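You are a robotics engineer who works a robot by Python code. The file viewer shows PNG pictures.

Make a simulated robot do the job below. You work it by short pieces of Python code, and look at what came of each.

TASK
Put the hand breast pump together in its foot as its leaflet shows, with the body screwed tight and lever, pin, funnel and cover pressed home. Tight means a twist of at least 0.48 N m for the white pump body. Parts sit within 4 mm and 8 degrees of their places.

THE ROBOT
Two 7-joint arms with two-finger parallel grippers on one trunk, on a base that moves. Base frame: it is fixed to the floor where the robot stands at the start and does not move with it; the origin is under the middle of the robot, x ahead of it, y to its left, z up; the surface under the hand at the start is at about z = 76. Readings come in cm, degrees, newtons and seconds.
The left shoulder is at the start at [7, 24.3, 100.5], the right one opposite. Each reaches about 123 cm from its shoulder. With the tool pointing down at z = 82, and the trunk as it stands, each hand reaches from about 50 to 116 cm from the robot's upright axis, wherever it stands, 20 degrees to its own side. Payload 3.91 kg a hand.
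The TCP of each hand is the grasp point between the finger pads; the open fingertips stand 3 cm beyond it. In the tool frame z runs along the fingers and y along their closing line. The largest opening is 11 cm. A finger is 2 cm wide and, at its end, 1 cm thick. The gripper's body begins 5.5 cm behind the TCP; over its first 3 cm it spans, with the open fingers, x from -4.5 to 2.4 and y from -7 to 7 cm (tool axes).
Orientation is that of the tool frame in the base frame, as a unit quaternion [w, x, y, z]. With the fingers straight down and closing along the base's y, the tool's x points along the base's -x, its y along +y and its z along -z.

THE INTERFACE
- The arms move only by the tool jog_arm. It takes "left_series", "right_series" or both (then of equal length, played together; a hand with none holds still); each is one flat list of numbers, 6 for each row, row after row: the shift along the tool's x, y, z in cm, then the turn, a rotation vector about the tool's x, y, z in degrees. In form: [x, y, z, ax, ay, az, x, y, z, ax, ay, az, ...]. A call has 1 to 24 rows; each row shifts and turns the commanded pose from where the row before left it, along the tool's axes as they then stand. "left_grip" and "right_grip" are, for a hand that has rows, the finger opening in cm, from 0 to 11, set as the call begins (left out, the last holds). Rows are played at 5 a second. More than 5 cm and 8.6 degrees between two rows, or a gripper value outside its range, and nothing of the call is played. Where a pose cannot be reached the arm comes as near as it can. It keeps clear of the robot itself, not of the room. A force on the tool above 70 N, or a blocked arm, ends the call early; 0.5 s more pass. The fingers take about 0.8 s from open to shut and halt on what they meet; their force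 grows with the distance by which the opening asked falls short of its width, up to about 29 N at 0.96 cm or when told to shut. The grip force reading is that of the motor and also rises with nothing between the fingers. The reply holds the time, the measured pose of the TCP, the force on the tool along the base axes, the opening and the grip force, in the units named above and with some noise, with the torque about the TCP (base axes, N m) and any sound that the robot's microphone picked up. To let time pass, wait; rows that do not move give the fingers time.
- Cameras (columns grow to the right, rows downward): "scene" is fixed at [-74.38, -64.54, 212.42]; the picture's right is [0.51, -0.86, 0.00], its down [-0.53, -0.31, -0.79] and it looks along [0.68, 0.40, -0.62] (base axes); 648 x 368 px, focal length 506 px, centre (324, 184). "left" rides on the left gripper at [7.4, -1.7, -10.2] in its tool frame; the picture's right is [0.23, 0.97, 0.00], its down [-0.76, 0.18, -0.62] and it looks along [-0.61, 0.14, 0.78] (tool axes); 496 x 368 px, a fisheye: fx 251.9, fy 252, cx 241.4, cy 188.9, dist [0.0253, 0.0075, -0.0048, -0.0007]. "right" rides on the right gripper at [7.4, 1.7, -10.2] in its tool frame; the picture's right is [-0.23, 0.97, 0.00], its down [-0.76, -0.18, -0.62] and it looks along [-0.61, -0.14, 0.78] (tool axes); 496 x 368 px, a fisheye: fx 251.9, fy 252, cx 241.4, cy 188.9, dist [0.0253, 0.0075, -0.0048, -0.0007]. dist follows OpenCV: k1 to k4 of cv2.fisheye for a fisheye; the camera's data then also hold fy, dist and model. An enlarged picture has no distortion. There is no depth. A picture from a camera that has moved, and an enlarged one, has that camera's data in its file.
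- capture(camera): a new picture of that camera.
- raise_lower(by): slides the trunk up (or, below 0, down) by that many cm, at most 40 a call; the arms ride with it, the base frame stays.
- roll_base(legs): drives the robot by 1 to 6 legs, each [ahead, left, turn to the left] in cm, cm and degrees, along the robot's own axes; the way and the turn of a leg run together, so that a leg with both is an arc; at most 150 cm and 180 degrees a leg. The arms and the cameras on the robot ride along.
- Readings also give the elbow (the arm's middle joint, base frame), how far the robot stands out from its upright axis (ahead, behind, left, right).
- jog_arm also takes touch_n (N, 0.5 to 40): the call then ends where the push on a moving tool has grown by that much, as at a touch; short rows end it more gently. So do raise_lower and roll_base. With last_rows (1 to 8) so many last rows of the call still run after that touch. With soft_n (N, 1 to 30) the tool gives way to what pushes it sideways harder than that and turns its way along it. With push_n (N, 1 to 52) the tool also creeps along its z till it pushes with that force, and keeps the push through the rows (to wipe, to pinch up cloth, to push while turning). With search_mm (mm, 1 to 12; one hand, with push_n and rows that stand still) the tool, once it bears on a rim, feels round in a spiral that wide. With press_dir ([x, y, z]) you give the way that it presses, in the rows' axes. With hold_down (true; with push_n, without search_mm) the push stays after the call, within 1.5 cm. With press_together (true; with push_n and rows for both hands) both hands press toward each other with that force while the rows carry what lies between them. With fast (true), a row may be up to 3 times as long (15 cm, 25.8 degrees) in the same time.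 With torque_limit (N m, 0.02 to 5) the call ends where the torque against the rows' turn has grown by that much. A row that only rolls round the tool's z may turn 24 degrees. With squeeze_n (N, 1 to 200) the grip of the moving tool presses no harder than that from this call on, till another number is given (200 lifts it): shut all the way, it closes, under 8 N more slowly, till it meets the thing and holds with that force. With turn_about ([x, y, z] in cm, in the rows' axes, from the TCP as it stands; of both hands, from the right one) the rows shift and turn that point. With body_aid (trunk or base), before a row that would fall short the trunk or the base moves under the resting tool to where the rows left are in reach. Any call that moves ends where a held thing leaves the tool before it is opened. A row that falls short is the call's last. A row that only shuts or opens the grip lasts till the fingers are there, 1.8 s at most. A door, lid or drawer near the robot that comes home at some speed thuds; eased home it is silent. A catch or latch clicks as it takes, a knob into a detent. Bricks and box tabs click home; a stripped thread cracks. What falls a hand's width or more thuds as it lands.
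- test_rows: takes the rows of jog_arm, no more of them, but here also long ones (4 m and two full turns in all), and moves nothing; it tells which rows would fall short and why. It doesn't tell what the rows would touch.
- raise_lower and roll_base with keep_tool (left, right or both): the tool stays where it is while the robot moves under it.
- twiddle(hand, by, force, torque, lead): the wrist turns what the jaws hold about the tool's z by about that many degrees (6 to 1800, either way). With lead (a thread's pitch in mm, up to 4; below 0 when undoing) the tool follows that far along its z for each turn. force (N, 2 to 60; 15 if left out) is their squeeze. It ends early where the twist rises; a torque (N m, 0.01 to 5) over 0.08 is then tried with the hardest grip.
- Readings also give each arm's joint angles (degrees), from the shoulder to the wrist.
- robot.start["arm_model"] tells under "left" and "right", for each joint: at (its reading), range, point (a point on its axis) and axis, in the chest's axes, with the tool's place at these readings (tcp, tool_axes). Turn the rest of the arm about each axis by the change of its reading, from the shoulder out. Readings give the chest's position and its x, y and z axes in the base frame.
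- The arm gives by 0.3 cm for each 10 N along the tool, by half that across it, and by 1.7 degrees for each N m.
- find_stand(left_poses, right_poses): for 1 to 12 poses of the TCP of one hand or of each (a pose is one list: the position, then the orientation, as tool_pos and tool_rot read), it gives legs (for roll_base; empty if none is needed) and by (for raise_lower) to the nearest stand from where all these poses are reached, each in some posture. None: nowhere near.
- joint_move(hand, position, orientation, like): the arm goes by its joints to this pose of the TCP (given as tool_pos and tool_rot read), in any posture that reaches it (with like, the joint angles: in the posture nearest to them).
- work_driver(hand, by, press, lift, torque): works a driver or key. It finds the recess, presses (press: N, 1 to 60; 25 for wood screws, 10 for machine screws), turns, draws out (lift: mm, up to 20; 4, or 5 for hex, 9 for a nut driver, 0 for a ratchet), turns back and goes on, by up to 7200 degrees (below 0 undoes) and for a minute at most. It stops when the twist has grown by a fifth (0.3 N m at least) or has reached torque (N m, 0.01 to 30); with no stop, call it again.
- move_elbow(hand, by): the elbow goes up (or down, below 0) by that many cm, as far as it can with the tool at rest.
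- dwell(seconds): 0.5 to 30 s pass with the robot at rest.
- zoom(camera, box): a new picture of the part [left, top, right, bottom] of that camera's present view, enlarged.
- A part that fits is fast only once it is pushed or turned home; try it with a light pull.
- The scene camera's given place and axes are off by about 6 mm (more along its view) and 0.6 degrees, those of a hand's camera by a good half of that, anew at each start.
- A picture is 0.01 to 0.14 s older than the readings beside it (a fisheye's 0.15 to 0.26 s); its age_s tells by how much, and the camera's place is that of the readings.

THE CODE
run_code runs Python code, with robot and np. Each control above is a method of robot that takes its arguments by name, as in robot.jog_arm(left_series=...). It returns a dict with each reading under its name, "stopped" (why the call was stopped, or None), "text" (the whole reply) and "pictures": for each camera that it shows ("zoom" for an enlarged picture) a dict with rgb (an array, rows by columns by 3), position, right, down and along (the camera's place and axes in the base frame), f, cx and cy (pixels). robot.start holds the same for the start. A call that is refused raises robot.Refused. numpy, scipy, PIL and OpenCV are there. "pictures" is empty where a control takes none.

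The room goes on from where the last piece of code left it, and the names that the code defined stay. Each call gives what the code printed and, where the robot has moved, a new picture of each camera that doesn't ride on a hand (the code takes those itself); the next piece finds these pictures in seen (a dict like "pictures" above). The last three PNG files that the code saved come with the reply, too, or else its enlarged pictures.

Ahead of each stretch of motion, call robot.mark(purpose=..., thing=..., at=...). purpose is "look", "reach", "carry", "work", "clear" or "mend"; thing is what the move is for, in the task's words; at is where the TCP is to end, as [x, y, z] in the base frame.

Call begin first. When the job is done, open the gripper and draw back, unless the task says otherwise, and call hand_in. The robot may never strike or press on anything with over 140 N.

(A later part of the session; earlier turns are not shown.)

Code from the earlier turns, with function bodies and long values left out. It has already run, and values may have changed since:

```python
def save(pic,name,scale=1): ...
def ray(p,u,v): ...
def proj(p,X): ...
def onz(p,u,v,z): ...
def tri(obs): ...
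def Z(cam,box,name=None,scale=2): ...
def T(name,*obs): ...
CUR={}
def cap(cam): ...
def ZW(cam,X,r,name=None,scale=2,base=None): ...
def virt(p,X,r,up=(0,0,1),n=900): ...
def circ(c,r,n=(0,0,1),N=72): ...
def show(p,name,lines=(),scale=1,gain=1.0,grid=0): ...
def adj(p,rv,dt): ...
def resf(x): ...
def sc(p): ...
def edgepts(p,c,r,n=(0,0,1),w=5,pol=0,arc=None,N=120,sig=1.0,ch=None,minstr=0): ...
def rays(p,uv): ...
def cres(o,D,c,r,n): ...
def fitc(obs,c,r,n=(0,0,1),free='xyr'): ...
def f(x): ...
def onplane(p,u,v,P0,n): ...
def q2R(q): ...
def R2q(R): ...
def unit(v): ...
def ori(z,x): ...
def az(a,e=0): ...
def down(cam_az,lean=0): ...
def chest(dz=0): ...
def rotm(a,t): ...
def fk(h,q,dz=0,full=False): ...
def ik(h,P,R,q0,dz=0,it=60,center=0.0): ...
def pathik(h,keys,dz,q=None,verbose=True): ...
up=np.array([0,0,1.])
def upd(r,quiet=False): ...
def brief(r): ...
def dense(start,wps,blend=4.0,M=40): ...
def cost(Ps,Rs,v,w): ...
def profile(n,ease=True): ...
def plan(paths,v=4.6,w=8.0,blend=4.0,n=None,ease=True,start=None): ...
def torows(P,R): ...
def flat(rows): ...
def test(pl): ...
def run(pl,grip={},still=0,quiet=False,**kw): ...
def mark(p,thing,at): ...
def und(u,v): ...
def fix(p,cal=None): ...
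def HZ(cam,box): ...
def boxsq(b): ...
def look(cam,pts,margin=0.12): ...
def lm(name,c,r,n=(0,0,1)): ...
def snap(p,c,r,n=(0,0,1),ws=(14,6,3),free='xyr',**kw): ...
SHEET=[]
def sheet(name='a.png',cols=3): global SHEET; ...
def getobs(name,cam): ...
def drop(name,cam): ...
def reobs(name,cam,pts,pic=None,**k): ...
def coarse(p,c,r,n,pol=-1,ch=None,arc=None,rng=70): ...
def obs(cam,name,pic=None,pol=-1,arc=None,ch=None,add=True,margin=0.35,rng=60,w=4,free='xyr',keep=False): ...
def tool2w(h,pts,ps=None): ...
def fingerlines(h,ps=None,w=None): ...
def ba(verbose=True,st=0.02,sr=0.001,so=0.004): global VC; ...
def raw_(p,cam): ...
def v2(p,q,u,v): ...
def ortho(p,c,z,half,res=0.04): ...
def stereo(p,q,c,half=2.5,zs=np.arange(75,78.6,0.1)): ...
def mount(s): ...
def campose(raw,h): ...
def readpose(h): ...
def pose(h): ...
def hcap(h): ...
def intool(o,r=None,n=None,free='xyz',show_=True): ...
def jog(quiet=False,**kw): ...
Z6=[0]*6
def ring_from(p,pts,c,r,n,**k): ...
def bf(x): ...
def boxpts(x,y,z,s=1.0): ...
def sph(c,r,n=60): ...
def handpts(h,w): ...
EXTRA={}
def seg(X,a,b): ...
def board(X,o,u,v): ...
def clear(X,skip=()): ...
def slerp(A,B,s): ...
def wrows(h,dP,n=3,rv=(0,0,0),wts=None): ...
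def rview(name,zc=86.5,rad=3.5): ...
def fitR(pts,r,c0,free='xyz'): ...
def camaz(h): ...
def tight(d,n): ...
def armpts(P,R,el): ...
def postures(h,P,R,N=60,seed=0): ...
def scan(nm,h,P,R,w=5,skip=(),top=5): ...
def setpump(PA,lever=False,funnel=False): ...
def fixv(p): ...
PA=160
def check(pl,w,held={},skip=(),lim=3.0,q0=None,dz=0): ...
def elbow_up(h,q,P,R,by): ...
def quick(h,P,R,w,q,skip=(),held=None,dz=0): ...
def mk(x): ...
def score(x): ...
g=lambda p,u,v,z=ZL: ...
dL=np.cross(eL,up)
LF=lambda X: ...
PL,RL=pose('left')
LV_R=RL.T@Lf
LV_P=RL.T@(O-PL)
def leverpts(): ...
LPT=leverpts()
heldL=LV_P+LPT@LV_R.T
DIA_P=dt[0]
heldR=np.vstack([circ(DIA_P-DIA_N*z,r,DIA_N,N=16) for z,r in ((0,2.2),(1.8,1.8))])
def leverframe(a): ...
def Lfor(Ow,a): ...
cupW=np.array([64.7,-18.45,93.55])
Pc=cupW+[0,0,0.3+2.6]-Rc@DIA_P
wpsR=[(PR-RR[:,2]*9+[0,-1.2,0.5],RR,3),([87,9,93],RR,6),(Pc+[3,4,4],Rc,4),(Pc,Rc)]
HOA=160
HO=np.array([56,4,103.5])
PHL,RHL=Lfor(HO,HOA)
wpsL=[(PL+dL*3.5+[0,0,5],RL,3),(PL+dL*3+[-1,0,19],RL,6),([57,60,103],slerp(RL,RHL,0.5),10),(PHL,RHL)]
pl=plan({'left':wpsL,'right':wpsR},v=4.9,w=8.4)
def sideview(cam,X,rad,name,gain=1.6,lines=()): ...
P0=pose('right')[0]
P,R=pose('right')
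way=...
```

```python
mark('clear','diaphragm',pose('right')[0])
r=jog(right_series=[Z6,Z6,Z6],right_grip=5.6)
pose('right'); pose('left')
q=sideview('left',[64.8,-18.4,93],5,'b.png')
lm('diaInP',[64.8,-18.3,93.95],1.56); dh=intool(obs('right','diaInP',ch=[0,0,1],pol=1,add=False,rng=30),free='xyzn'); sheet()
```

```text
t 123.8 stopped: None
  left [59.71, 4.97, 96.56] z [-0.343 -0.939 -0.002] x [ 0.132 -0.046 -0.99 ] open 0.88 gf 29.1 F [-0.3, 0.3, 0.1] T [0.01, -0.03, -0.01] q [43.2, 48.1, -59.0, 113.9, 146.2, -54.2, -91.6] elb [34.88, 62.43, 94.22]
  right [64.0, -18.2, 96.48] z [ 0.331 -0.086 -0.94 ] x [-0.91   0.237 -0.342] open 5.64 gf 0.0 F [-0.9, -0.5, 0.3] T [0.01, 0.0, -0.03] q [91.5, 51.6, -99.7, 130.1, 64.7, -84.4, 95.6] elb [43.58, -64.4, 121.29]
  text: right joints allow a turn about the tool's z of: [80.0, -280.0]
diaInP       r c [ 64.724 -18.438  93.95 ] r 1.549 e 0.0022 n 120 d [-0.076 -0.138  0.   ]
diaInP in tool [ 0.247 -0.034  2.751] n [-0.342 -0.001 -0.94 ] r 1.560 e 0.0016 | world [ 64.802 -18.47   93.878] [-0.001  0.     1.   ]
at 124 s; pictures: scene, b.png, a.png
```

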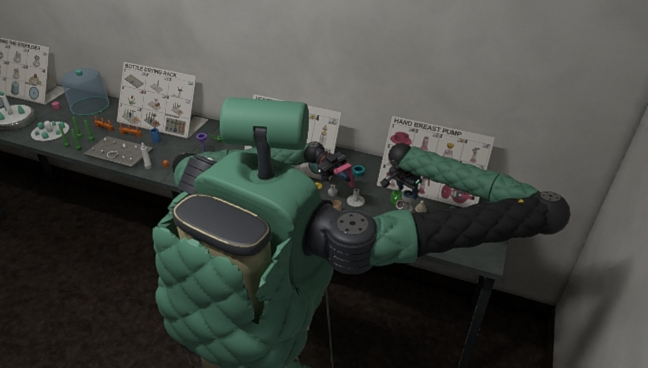

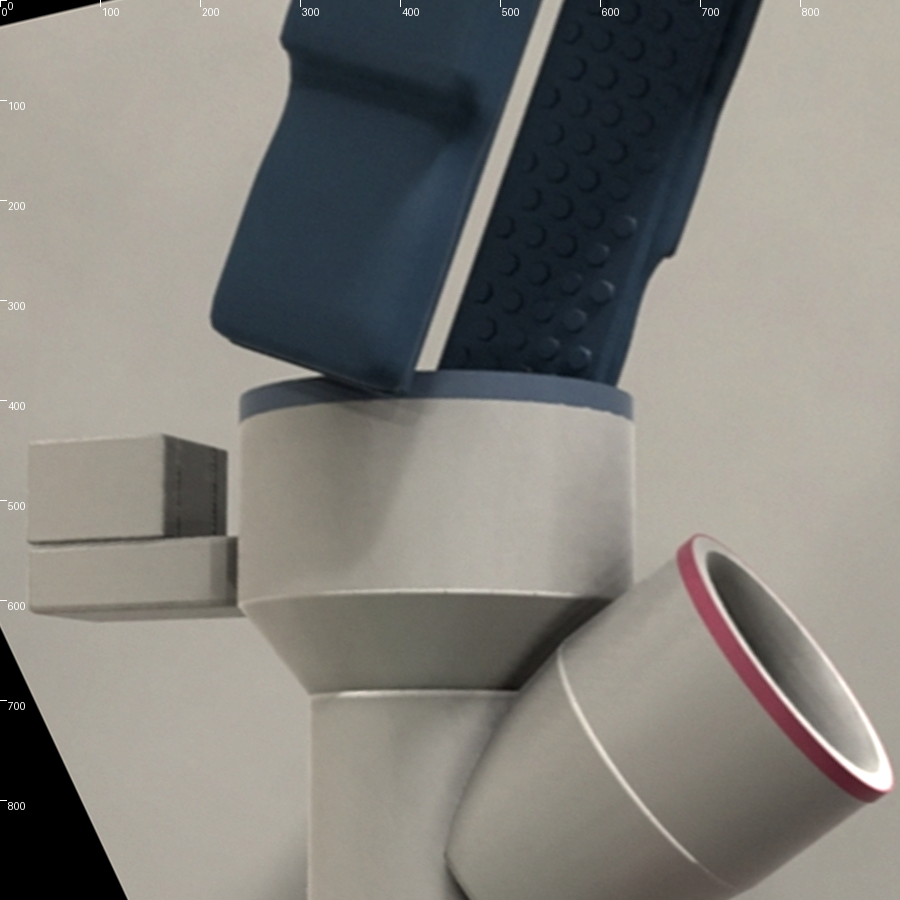

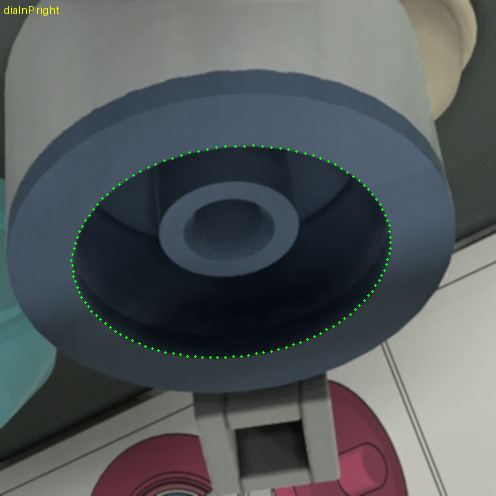

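```python
PL,RL=pose('left'); PR,RR=pose('right'); Ow=PL+RL@LV_P; Fw=RL@LV_R; print(Ow,Fw)
Rg=ori(Fw[:,1],Fw[:,0])
wps=[(PR+[-0.5,0.5,6],RR,4),(Ow+[1,-6,7.5],Rg,4),(Ow-Rg[:,2]*5.0,Rg)]
pl=plan({'right':wps}); EXTRA['hl']=(Ow+Fw[:,0]*4,Ow-Fw[:,0]*2,0.9); Q=check(pl,{'right':4.5}); EXTRA.pop('hl'); test(pl)
mark('reach','lever',Ow-Rg[:,2]*5.0)
r=run(pl,grip={'right':5.6})
pose('left'); pose('right'); save(CUR['right'],'b.png',2)
P,R=pose('right'); LW=lambda X: Ow+np.atleast_2d(X)@Fw.T
def leverlines(O_,F_):
    W_=lambda X: O_+np.array(X,float)@F_.T
    return [W_([[3.09,0,-.87],[-2.15,0,-.87],[-2.15,0,.87],[3.09,0,.87],[3.09,0,-.87]]),circ(W_([3.9,0,0]),0.88,F_[:,1]),W_([[.5,2.33,-.38],[-.5,2.33,-.38],[-.5,2.33,.38],[.5,2.33,.38],[.5,2.33,-.38]])]
rL=look('right',Ow+LPT[LPT[:,1]<3]@Fw.T,0.1); show(rL,'a.png',leverlines(Ow,Fw),scale=2,gain=1.6,grid=100)
```

```text
[ 56.293   3.644 103.356] [[-0.941  0.002 -0.339]
 [ 0.339  0.002 -0.941]
 [-0.001 -1.    -0.002]]
right end q [ 98.  28. -90. 123.  98. -89. 114.] elbow [ 57. -46. 128.] min elbow z 121 worst err 0.00 margin(joint,row) (14, 4, 0)
   ('right', 'finger', 'body') (0.0, 0)
   ('right', 'finger', 'hl') (1.9, 7)
   ('right', 'finger', 'socket') (2.2, 0)
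   ('right', 'finger', 'port') (2.7, 0)
   hand-hand min 6.6 at row 8 of 8
rows 8 test: every row is in reach
t 126.5 stopped: None
  left [59.68, 5.0, 96.54] z [-0.342 -0.94  -0.002] x [ 0.133 -0.047 -0.99 ] open 0.88 gf 28.8 F [-0.6, -0.2, -0.7] T [0.0, -0.01, 0.0] q [43.0, 48.0, -59.1, 113.8, 146.1, -54.2, -91.9] elb [34.78, 62.29, 94.59]
  right [56.41, 3.72, 108.32] z [ 0.004 -0.001 -1.   ] x [-0.941  0.339 -0.004] open 5.64 gf 0.0 F [-0.2, 0.3, 0.3] T [0.04, 0.04, 0.0] q [96.3, 28.2, -88.6, 123.4, 96.3, -90.6, 115.2] elb [56.25, -46.17, 126.87]
  text: right joints allow a turn about the tool's z of: [60.0, -280.0]
at 127 s; pictures: scene, b.png, a.png
```

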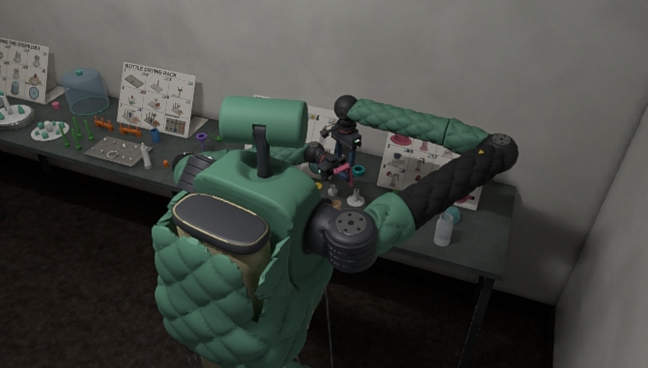

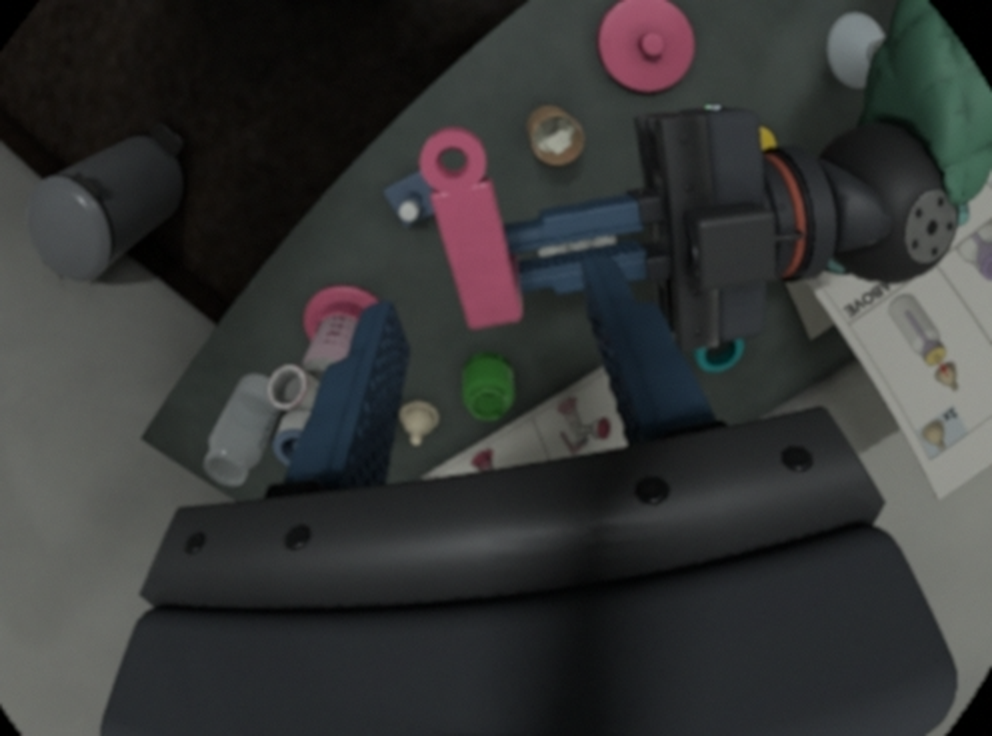

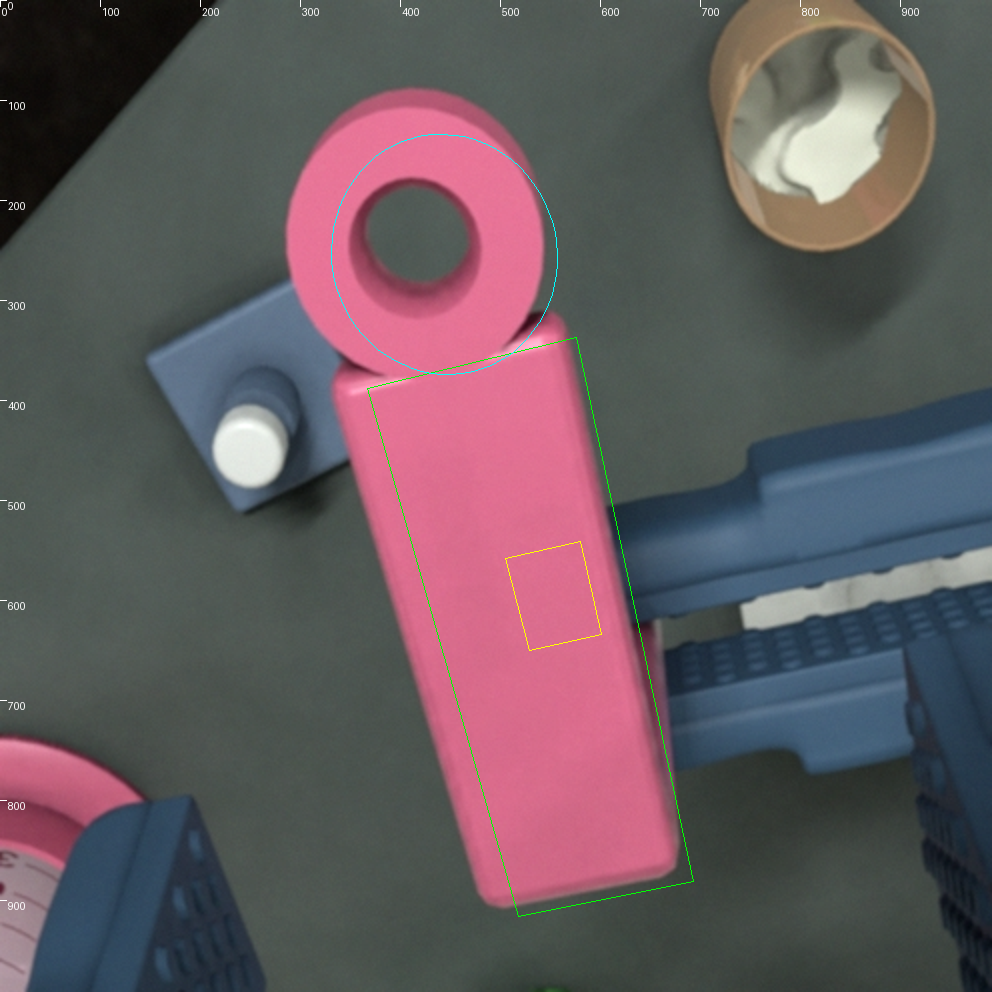

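```python
P,R=pose('right'); tz=(R.T@(Ow-P))[2]; print(R.T@(Ow-P))
def ontool(p,u,v,z,h='right'):
    P,R=campose(p['raw'],h); o=R.T@(p['position']-P); d=R.T@ray(p,u,v); return o+d*(z-o[2])/d[2]
for k,(u,v) in dict(l1=(337,410),l2=(476,885),r1=(568,340),r2=(677,850),end=(585,893),eyeC=(415,248)).items(): print(k,ontool(rL,u/2,v/2,tz+0.1*(k!='eyeC')))
```

```text
[ 0.159 -0.025  4.839]
l1 [ 3.1   -1.203  4.939]
l2 [-1.611 -1.227  4.939]
r1 [3.207 0.77  4.939]
r2 [-1.672  0.757  4.939]
end [-1.946 -0.21   4.939]
eyeC [ 4.183 -0.231  4.839]
at 127 s; pictures: none, as the robot has not moved
```

```python
mark('reach','lever',Ow+[0,0,1.95])
r=jog(right_series=[[0.1,-0.1,0.8,0,0,0],[0.12,-0.13,1.2,0,0,0],[0,0,0.7,0,0,0],[0,0,0.25,0,0,0]],right_grip=3.8)
pose('right'); pose('left')
rL=look('right',Ow+LPT[LPT[:,1]<3]@Fw.T,0.15); P,R=pose('right'); show(rL,'a.png',leverlines(tool2w('right',[0,0,1.9])[0],R@np.array([[1,0,0],[0,0,-1],[0,1,0]]))+fingerlines('right'),scale=2,gain=1.6,grid=100)
```

```text
t 127.6 stopped: None
  left [59.68, 4.99, 96.54] z [-0.341 -0.94  -0.001] x [ 0.131 -0.046 -0.99 ] open 0.88 gf 29.4 F [0.4, -1.0, -0.1] T [-0.01, -0.04, -0.01] q [43.5, 48.1, -58.9, 114.2, 146.2, -54.0, -91.2] elb [34.86, 62.3, 94.06]
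  right [55.95, 3.57, 105.31] z [ 0.002 -0.    -1.   ] x [-0.94   0.341 -0.002] open 3.76 gf 0.1 F [0.4, -1.0, -0.6] T [0.02, -0.01, 0.02] q [94.8, 28.3, -89.7, 124.1, 94.4, -89.8, 115.6] elb [56.2, -46.8, 124.94]
  text: right joints allow a turn about the tool's z of: [60.0, -280.0]
at 128 s; pictures: scene, a.png
```

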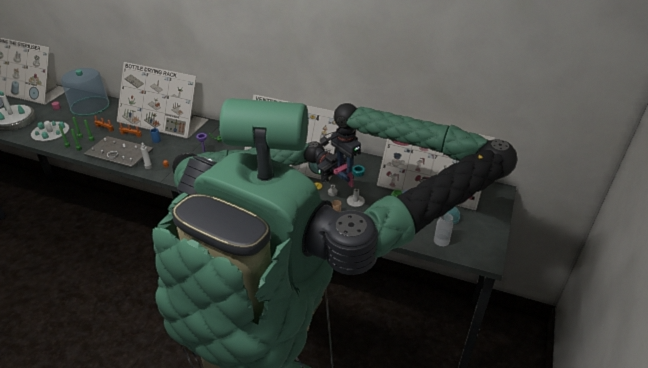

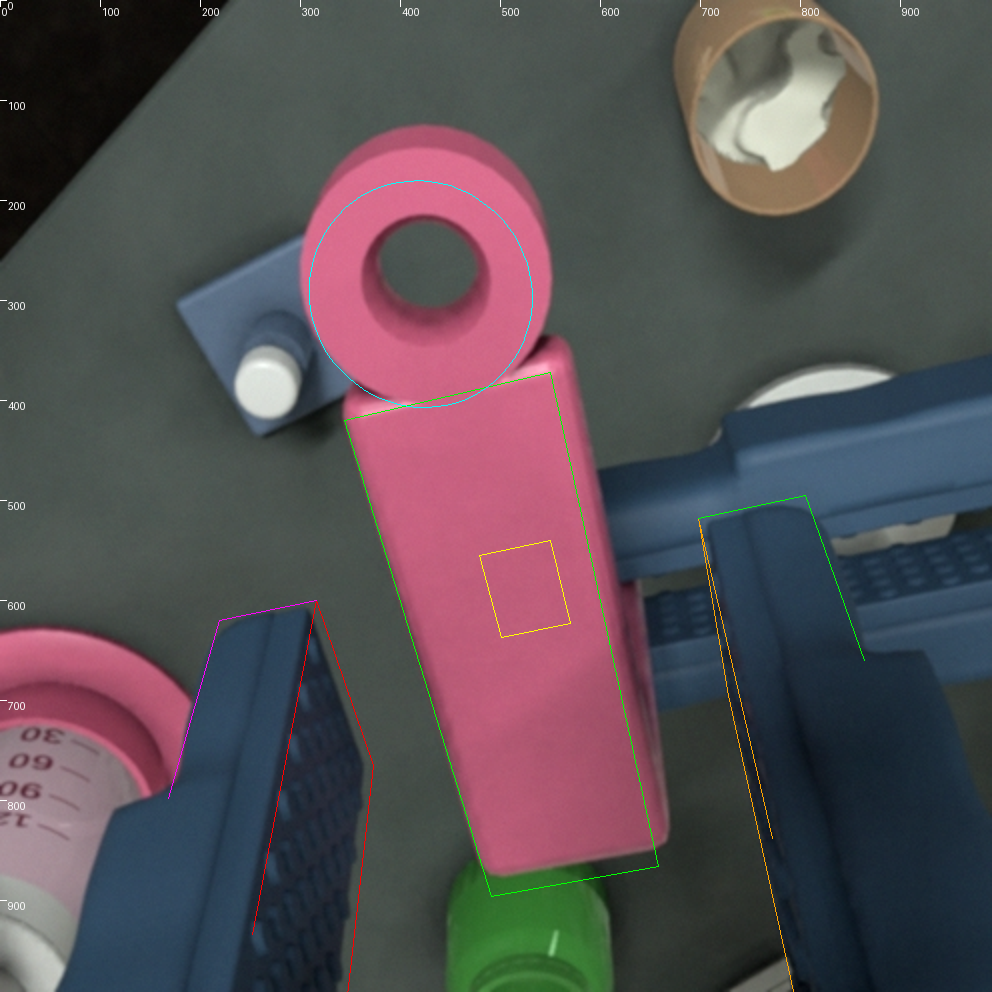

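```python
r=jog(right_series=[[0.05,0.07,0,0,0,0],Z6,Z6],right_grip=0)
assert 1.5<r['right_opening']<2.2 and r['right_gripper_force']>20
mark('clear','lever, handed to the right hand',pose('left')[0])
r=jog(left_series=[Z6],left_grip=5.5)
pose('right'); pose('left')
rL=look('right',Ow+LPT[LPT[:,1]<3]@Fw.T,0.15); show(rL,'a.png',[],scale=2,gain=1.6,grid=100)
lD=look('left',Ow+LPT[LPT[:,1]<4]@Fw.T,0.15); show(lD,'b.png',[],scale=2,gain=2,grid=100)
```

```text
t 128.8 stopped: None
  left [59.66, 5.0, 96.54] z [-0.342 -0.94  -0.002] x [ 0.133 -0.047 -0.99 ] open 0.88 gf 28.8 F [-0.4, 1.0, -0.5] T [0.1, -0.07, -0.02] q [43.5, 48.1, -58.9, 114.2, 146.2, -54.1, -91.3] elb [34.86, 62.3, 94.06]
  right [55.9, 3.72, 105.28] z [ 0.004 -0.003 -1.   ] x [-0.94   0.341 -0.004] open 1.9 gf 28.6 F [0.5, 0.6, 1.1] T [-0.11, -0.06, -0.03] q [94.9, 28.2, -89.7, 124.1, 94.4, -89.9, 115.8] elb [55.97, -46.44, 124.84]
  text: right joints allow a turn about the tool's z of: [60.0, -280.0]
t 130.6 stopped: None
  left [59.55, 4.81, 96.58] z [-0.342 -0.94   0.001] x [ 0.133 -0.05  -0.99 ] open 5.48 gf 0.1 F [-0.2, -0.8, -0.1] T [-0.01, 0.02, -0.01] q [43.4, 48.0, -58.9, 114.1, 146.1, -54.0, -91.2] elb [34.92, 62.24, 93.99]
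  right [55.89, 3.72, 105.26] z [ 0.002 -0.002 -1.   ] x [-0.94   0.341 -0.002] open 1.9 gf 29.2 F [-0.1, 0.2, -0.5] T [0.05, 0.02, 0.01] q [94.8, 28.2, -89.7, 124.1, 94.4, -89.8, 115.8] elb [56.34, -46.69, 124.77]
  text: left joints allow a turn about the tool's z of: [110.0, -270.0]
at 131 s; pictures: scene, a.png, b.png
```

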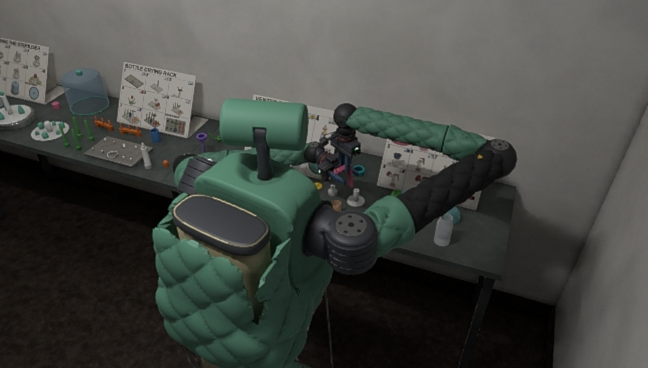

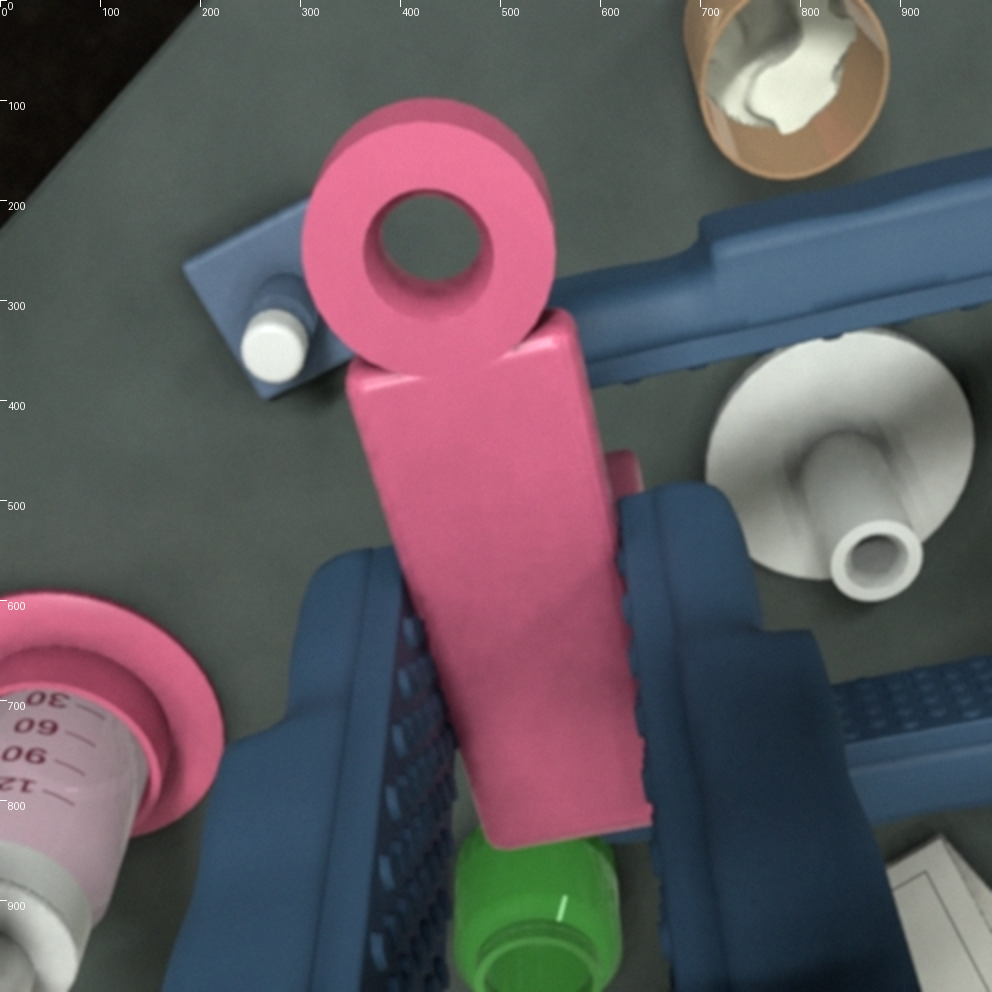

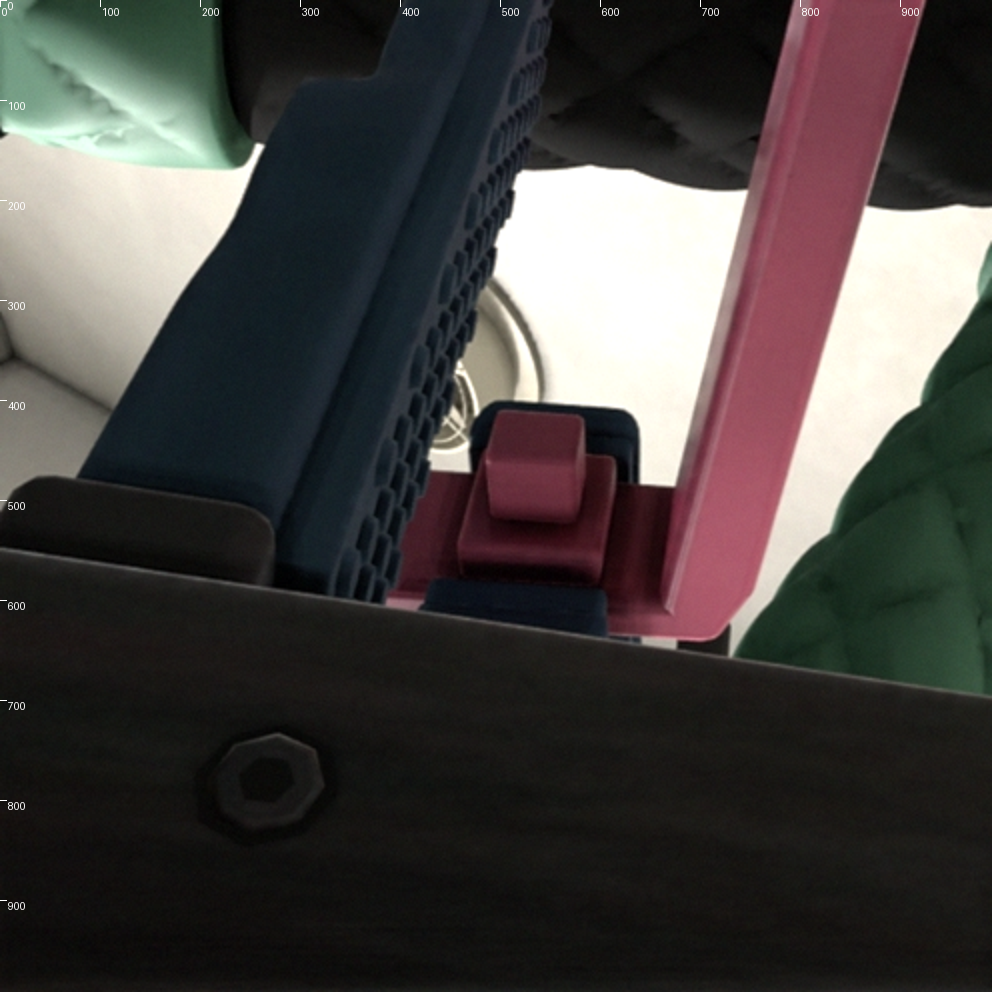

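```python
P,R=pose('right')
lm('eyeH',tool2w('right',[4.0,0,1.95])[0],0.975); e1=intool(obs('right','eyeH',ch=[1,-0.5,-0.5],add=False,rng=25,arc=[(150,215),(-35,30),(-150,-30)]),free='xyz')
lm('eyeIn',tool2w('right',[4.0,0,1.95])[0],0.5); o=obs('right','eyeIn',ch=[1,0,0],pol=1,add=False,rng=25,margin=1.5); e2=intool(o,free='xy',r=o['r']); sheet()
for k,(u,v) in dict(l1=(349,400),l2=(485,835),r1=(576,335),r2=(615,520),end=(570,838)).items(): print(k,ontool(rL,u/2,v/2,2.05))
```

```text
eyeH         r c [ 52.224   4.971 103.387] r 0.998 e 0.0016 n 76 d [ 0.133 -0.058  0.   ]
eyeH in tool [3.943 0.026 1.664] n [-0.001 -0.002 -1.   ] r 0.975 e 0.0013 | world [ 52.153   5.035 103.673] [0. 0. 1.]
eyeIn        r c [ 52.224   4.972 103.387] r 0.517 e 0.0013 n 116 d [ 0.133 -0.057  0.   ]
eyeIn in tool [ 3.855 -0.009  1.95 ] n [-0.001 -0.002 -1.   ] r 0.517 e 0.0008 | world [ 52.224   4.972 103.387] [0. 0. 1.]
l1 [ 2.816 -0.982  2.05 ]
l2 [-2.016 -0.982  2.05 ]
r1 [2.924 0.997 2.05 ]
r2 [1.201 0.995 2.05 ]
end [-2.256 -0.136  2.05 ]
at 131 s; pictures: a.png
```

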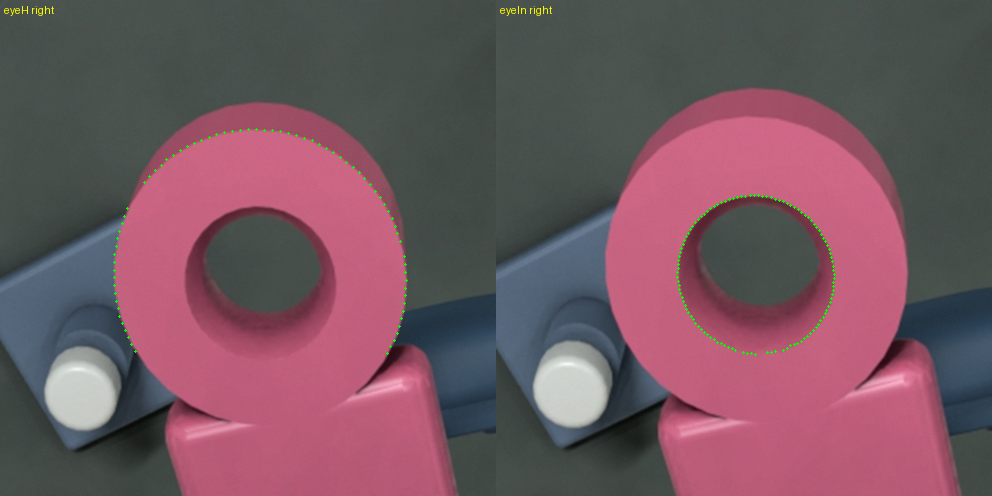

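```python
RV_P=np.array([-0.03,0.0,1.93]); RV_R=np.array([[1.,0,0],[0,0,-1],[0,1,0]])
LPT[:,2]*=np.where(np.abs(LPT[:,2])>0.75,1.13,1); heldR=RV_P+LPT@RV_R.T
F=np.array([64.8,-18.45,0]); CT=93.58; setpump(PA)
sock=F+az(PA+180)*3.876+[0,0,CT]
PR,RR=pose('right'); Rs=down(PA); Ph=sock+[0,0,2.33+0.7]-Rs@RV_P
wps=[(PR+az(250)*5,RR,3),(Ph+az(340)*2+az(70)*6+[0,0,3.5],Rs,4),(Ph+az(340)*0.6+[0,0,1.5],Rs,1.5),(Ph,Rs)]
pl=plan({'right':wps},v=3.8); Q=check(pl,{'right':1.9},held={'right':heldR}); test(pl)
```

```text
right end q [ 92.  51. -95. 117.  89. -86.  86.] elbow [ 45. -64. 121.] min elbow z 121 worst err 0.00 margin(joint,row) (17, 4, 2)
   ('right', 'held', 'socket') (0.2, 11)
   ('right', 'held', 'body') (1.1, 11)
   ('right', 'finger', 'socket') (1.6, 11)
   ('right', 'finger', 'body') (1.8, 11)
   hand-hand min 1.8 at row 0 of 11
rows 11 test: every row is in reach
at 131 s; pictures: scene
```

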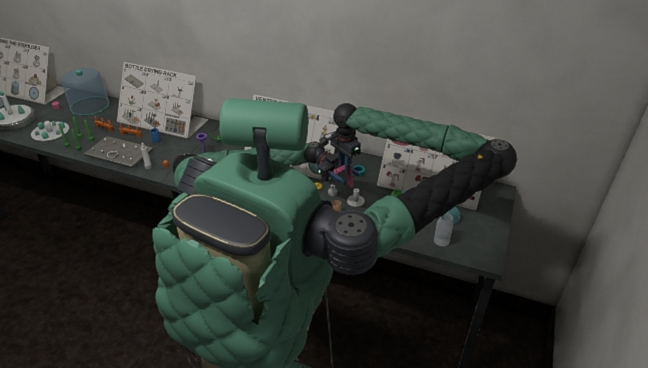

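```python
mark('carry','lever',Ph)
r=run(pl)
pose('right'); pose('left')
q=sideview('left',sock+[-1.5,0,1],4,'b.png')
rT=look('right',np.r_[circ(F+[0,0,CT],2.5),circ(F+az(PA)*4+[0,0,CT-2.7],2),circ(sock+[0,0,3],2)],0.05); show(rT,'a.png',[],scale=2,gain=1.6,grid=100)
```

```text
t 134.1 stopped: None
  left [59.68, 4.88, 96.48] z [-0.342 -0.94  -0.   ] x [ 0.131 -0.047 -0.99 ] open 5.48 gf 0.1 F [-0.2, 0.1, -0.2] T [-0.02, 0.0, 0.0] q [43.5, 48.1, -59.1, 114.0, 146.4, -54.0, -91.5] elb [34.84, 62.43, 93.97]
  right [68.39, -19.68, 98.36] z [ 0.001  0.004 -1.   ] x [-0.938  0.347  0.001] open 1.9 gf 28.3 F [0.1, -0.3, 0.4] T [-0.02, -0.01, 0.02] q [90.1, 51.1, -93.2, 117.2, 88.2, -86.7, 86.5] elb [43.59, -63.85, 120.38]
  text: right joints allow a turn about the tool's z of: [80.0, -250.0]
at 134 s; pictures: scene, b.png, a.png
```

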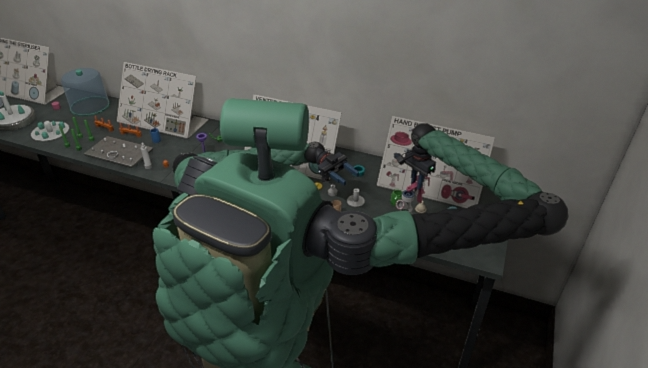

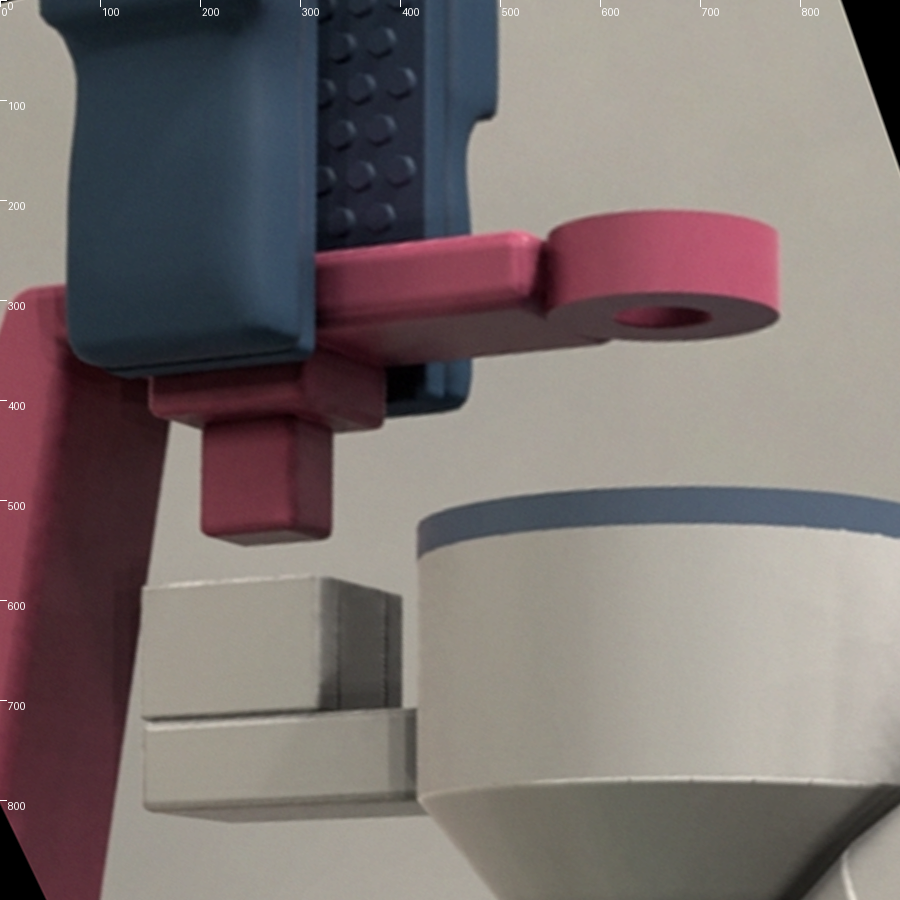

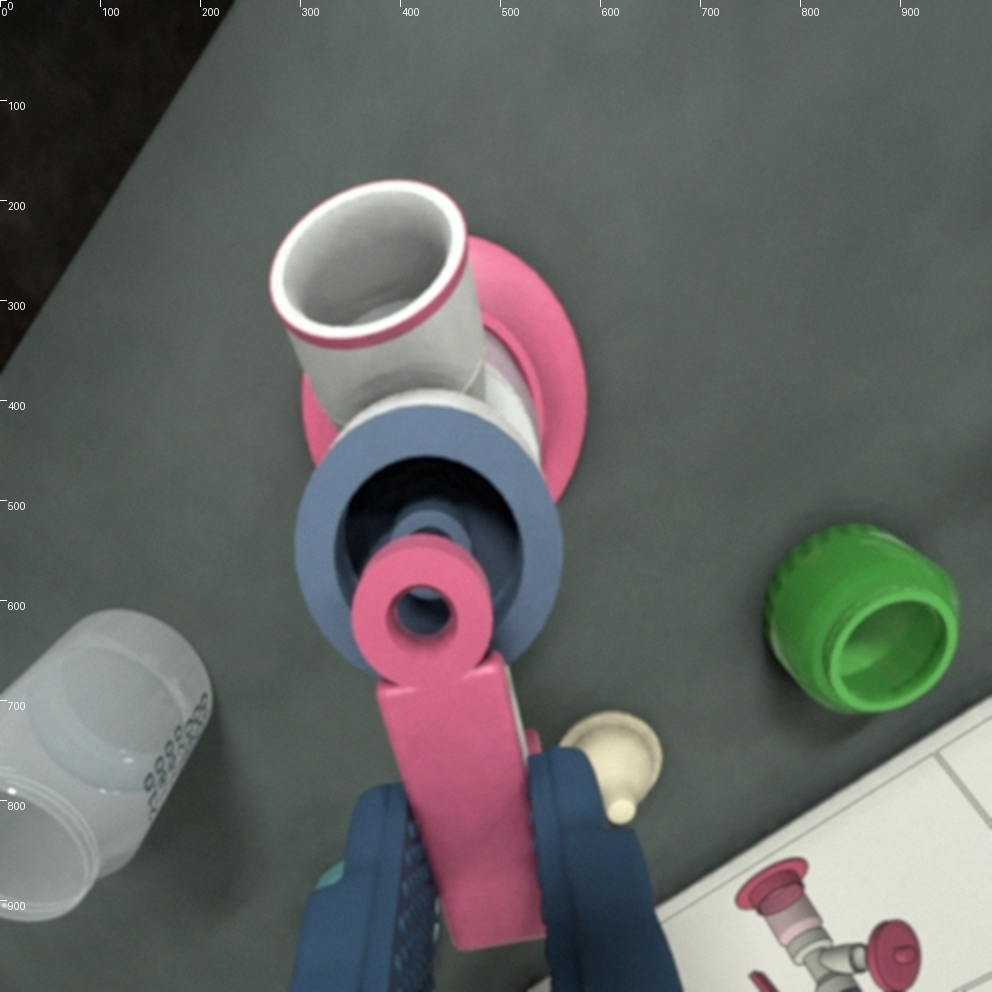

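```python
def pumpfit(cam,cupname='diaTop',arc=[(130,50)],portarc=None,verbose=True):
    lm('diaTop',F+[0,0,CT+0.3],2.198)
    o1=obs(cam,'diaTop',ch=[-1,0,1.6],add=False,rng=25,arc=arc); 
    n=az(PA,35); pm=F+az(PA)*4.064+[0,0,CT-2.677]; lm('portOut',pm,1.69,n)
    o2=obs(cam,'portOut',ch=[1,-1,0],add=False,rng=25,arc=portarc,free='xyz')
    return o1,o2
o1,o2=pumpfit('right',portarc=[(150,30)])
d=intool(o1); p_=intool(o2)
sheet()
v=p_[0]-d[0]; print('port-cup in tool',v,'yaw',np.degrees(np.arctan2(v[1],v[0])))
rS=look('right',circ(sock+az(PA)*0.3,1.6),0.1); P,R=pose('right')
e=unit(np.r_[(R@v)[:2],0]); s_=np.cross(up,e); sc_=d[2]-e*3.876-up*0.3
box=lambda c,a,b: np.array([c+e*a+s_*b,c-e*a+s_*b,c-e*a-s_*b,c+e*a-s_*b,c+e*a+s_*b])
show(rS,'b.png',[box(sc_,0.886,0.784),box(sc_-up*1.15,0.886,0.784),np.array([sc_-up*1.2+e*1.7-s_*0.784,sc_-up*1.2-s_*0.784])],scale=2,gain=1.6)
print('socket in tool',R.T@(sc_-P))
```

```text
diaTop       r c [ 64.777 -18.335  93.88 ] r 2.201 e 0.0034 n 83 d [-0.023  0.115  0.   ]
portOut      r c [ 60.903 -16.995  90.847] r 1.690 e 0.0043 n 83 d [-0.078  0.065 -0.056]
diaTop in tool [3.983 0.043 4.486] n [ 0.     0.003 -1.   ] r 2.198 e 0.0034 | world [ 64.773 -18.332  93.899] [0. 0. 1.]
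portOut in tool [ 8.076 -0.056  7.537] n [ 0.819 -0.003 -0.573] r 1.690 e 0.0043 | world [ 60.903 -16.995  90.847] [-0.77   0.28   0.574]
port-cup in tool [ 4.093 -0.099  3.052] yaw -1.385680775219802
socket in tool [0.108 0.127 4.785]
at 134 s; pictures: a.png, b.png
```

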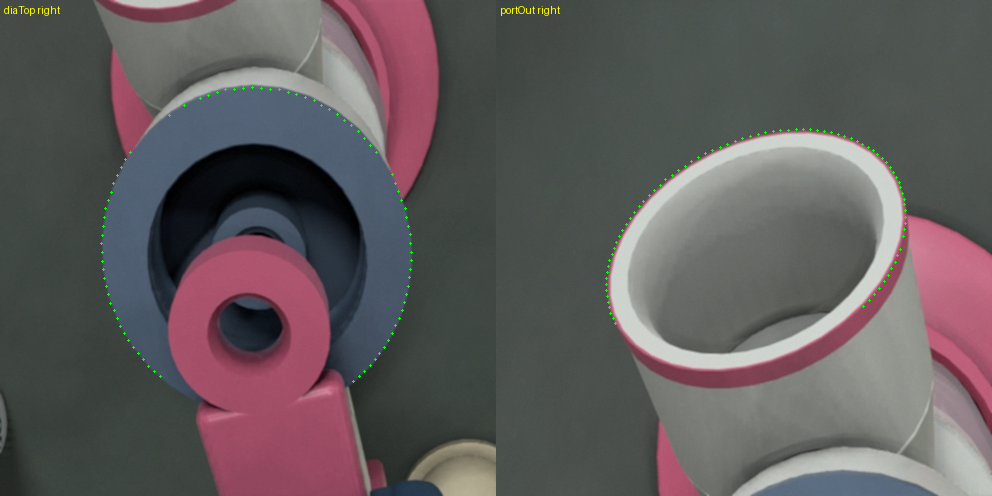

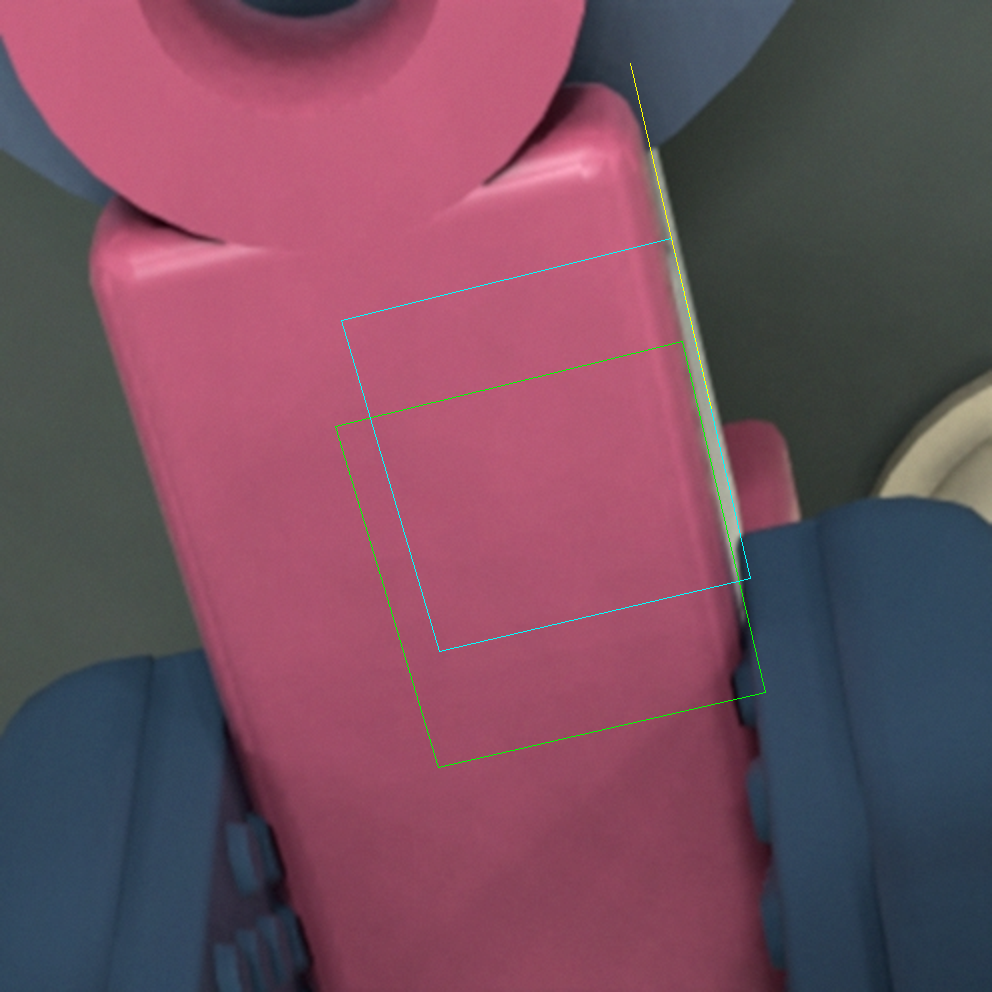

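```python
r=jog(right_series=[[0.055,0.05,0.15,0,0,-0.5],[0.055,0.045,0.15,0,0,-0.5]])
pose('right'); pose('left')
q=sideview('left',sock+[0,0,0.3],2,'b.png')
o1,o2=pumpfit('right',portarc=[(150,30)]); d=intool(o1); p_=intool(o2); SHEET.clear()
v=p_[0]-d[0]; print('port-cup in tool',v,'yaw',np.degrees(np.arctan2(v[1],v[0])))
rS=look('right',circ(sock+az(PA)*0.3,1.6),0.1); P,R=pose('right')
sc_=tool2w('right',[-0.03,0.005,d[0][2]+0.3])[0]; e=R[:,0]; s_=np.cross(up,e)
show(rS,'a.png',[np.array([sc_-up*z+e*1.7-s_*0.784,sc_-up*z-e*0.88-s_*0.784]) for z in (0,1.9)],scale=2,gain=1.6)
```

```text
t 134.9 stopped: None
  left [59.67, 4.87, 96.49] z [-0.342 -0.94  -0.   ] x [ 0.131 -0.047 -0.99 ] open 5.48 gf 0.1 F [-0.1, -0.6, 0.0] T [0.02, -0.02, 0.0] q [43.5, 48.1, -59.1, 114.1, 146.4, -54.0, -91.5] elb [34.88, 62.45, 94.21]
  right [68.3, -19.71, 98.02] z [-0.003  0.005 -1.   ] x [-0.944  0.329  0.005] open 1.9 gf 29.0 F [0.3, 0.5, -0.7] T [-0.01, -0.03, -0.02] q [89.9, 51.0, -93.3, 117.3, 88.1, -86.7, 85.6] elb [43.94, -64.07, 120.4]
  text: right joints allow a turn about the tool's z of: [80.0, -250.0]
diaTop       r c [ 64.771 -18.419  93.88 ] r 2.191 e 0.0034 n 83 d [-0.029  0.031  0.   ]
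portOut      r c [ 60.922 -17.082  90.823] r 1.690 e 0.0041 n 81 d [-0.059 -0.022 -0.08 ]
diaTop in tool [ 3.804 -0.008  4.352] n [ 0.002  0.004 -1.   ] r 2.198 e 0.0033 | world [ 64.78  -18.427  93.835] [0. 0. 1.]
portOut in tool [ 7.885 -0.025  7.377] n [ 0.82   0.012 -0.572] r 1.690 e 0.0039 | world [ 60.921 -17.082  90.817] [-0.77   0.28   0.574]
port-cup in tool [ 4.081 -0.017  3.025] yaw -0.24199454281057622
at 135 s; pictures: scene, b.png, a.png
```

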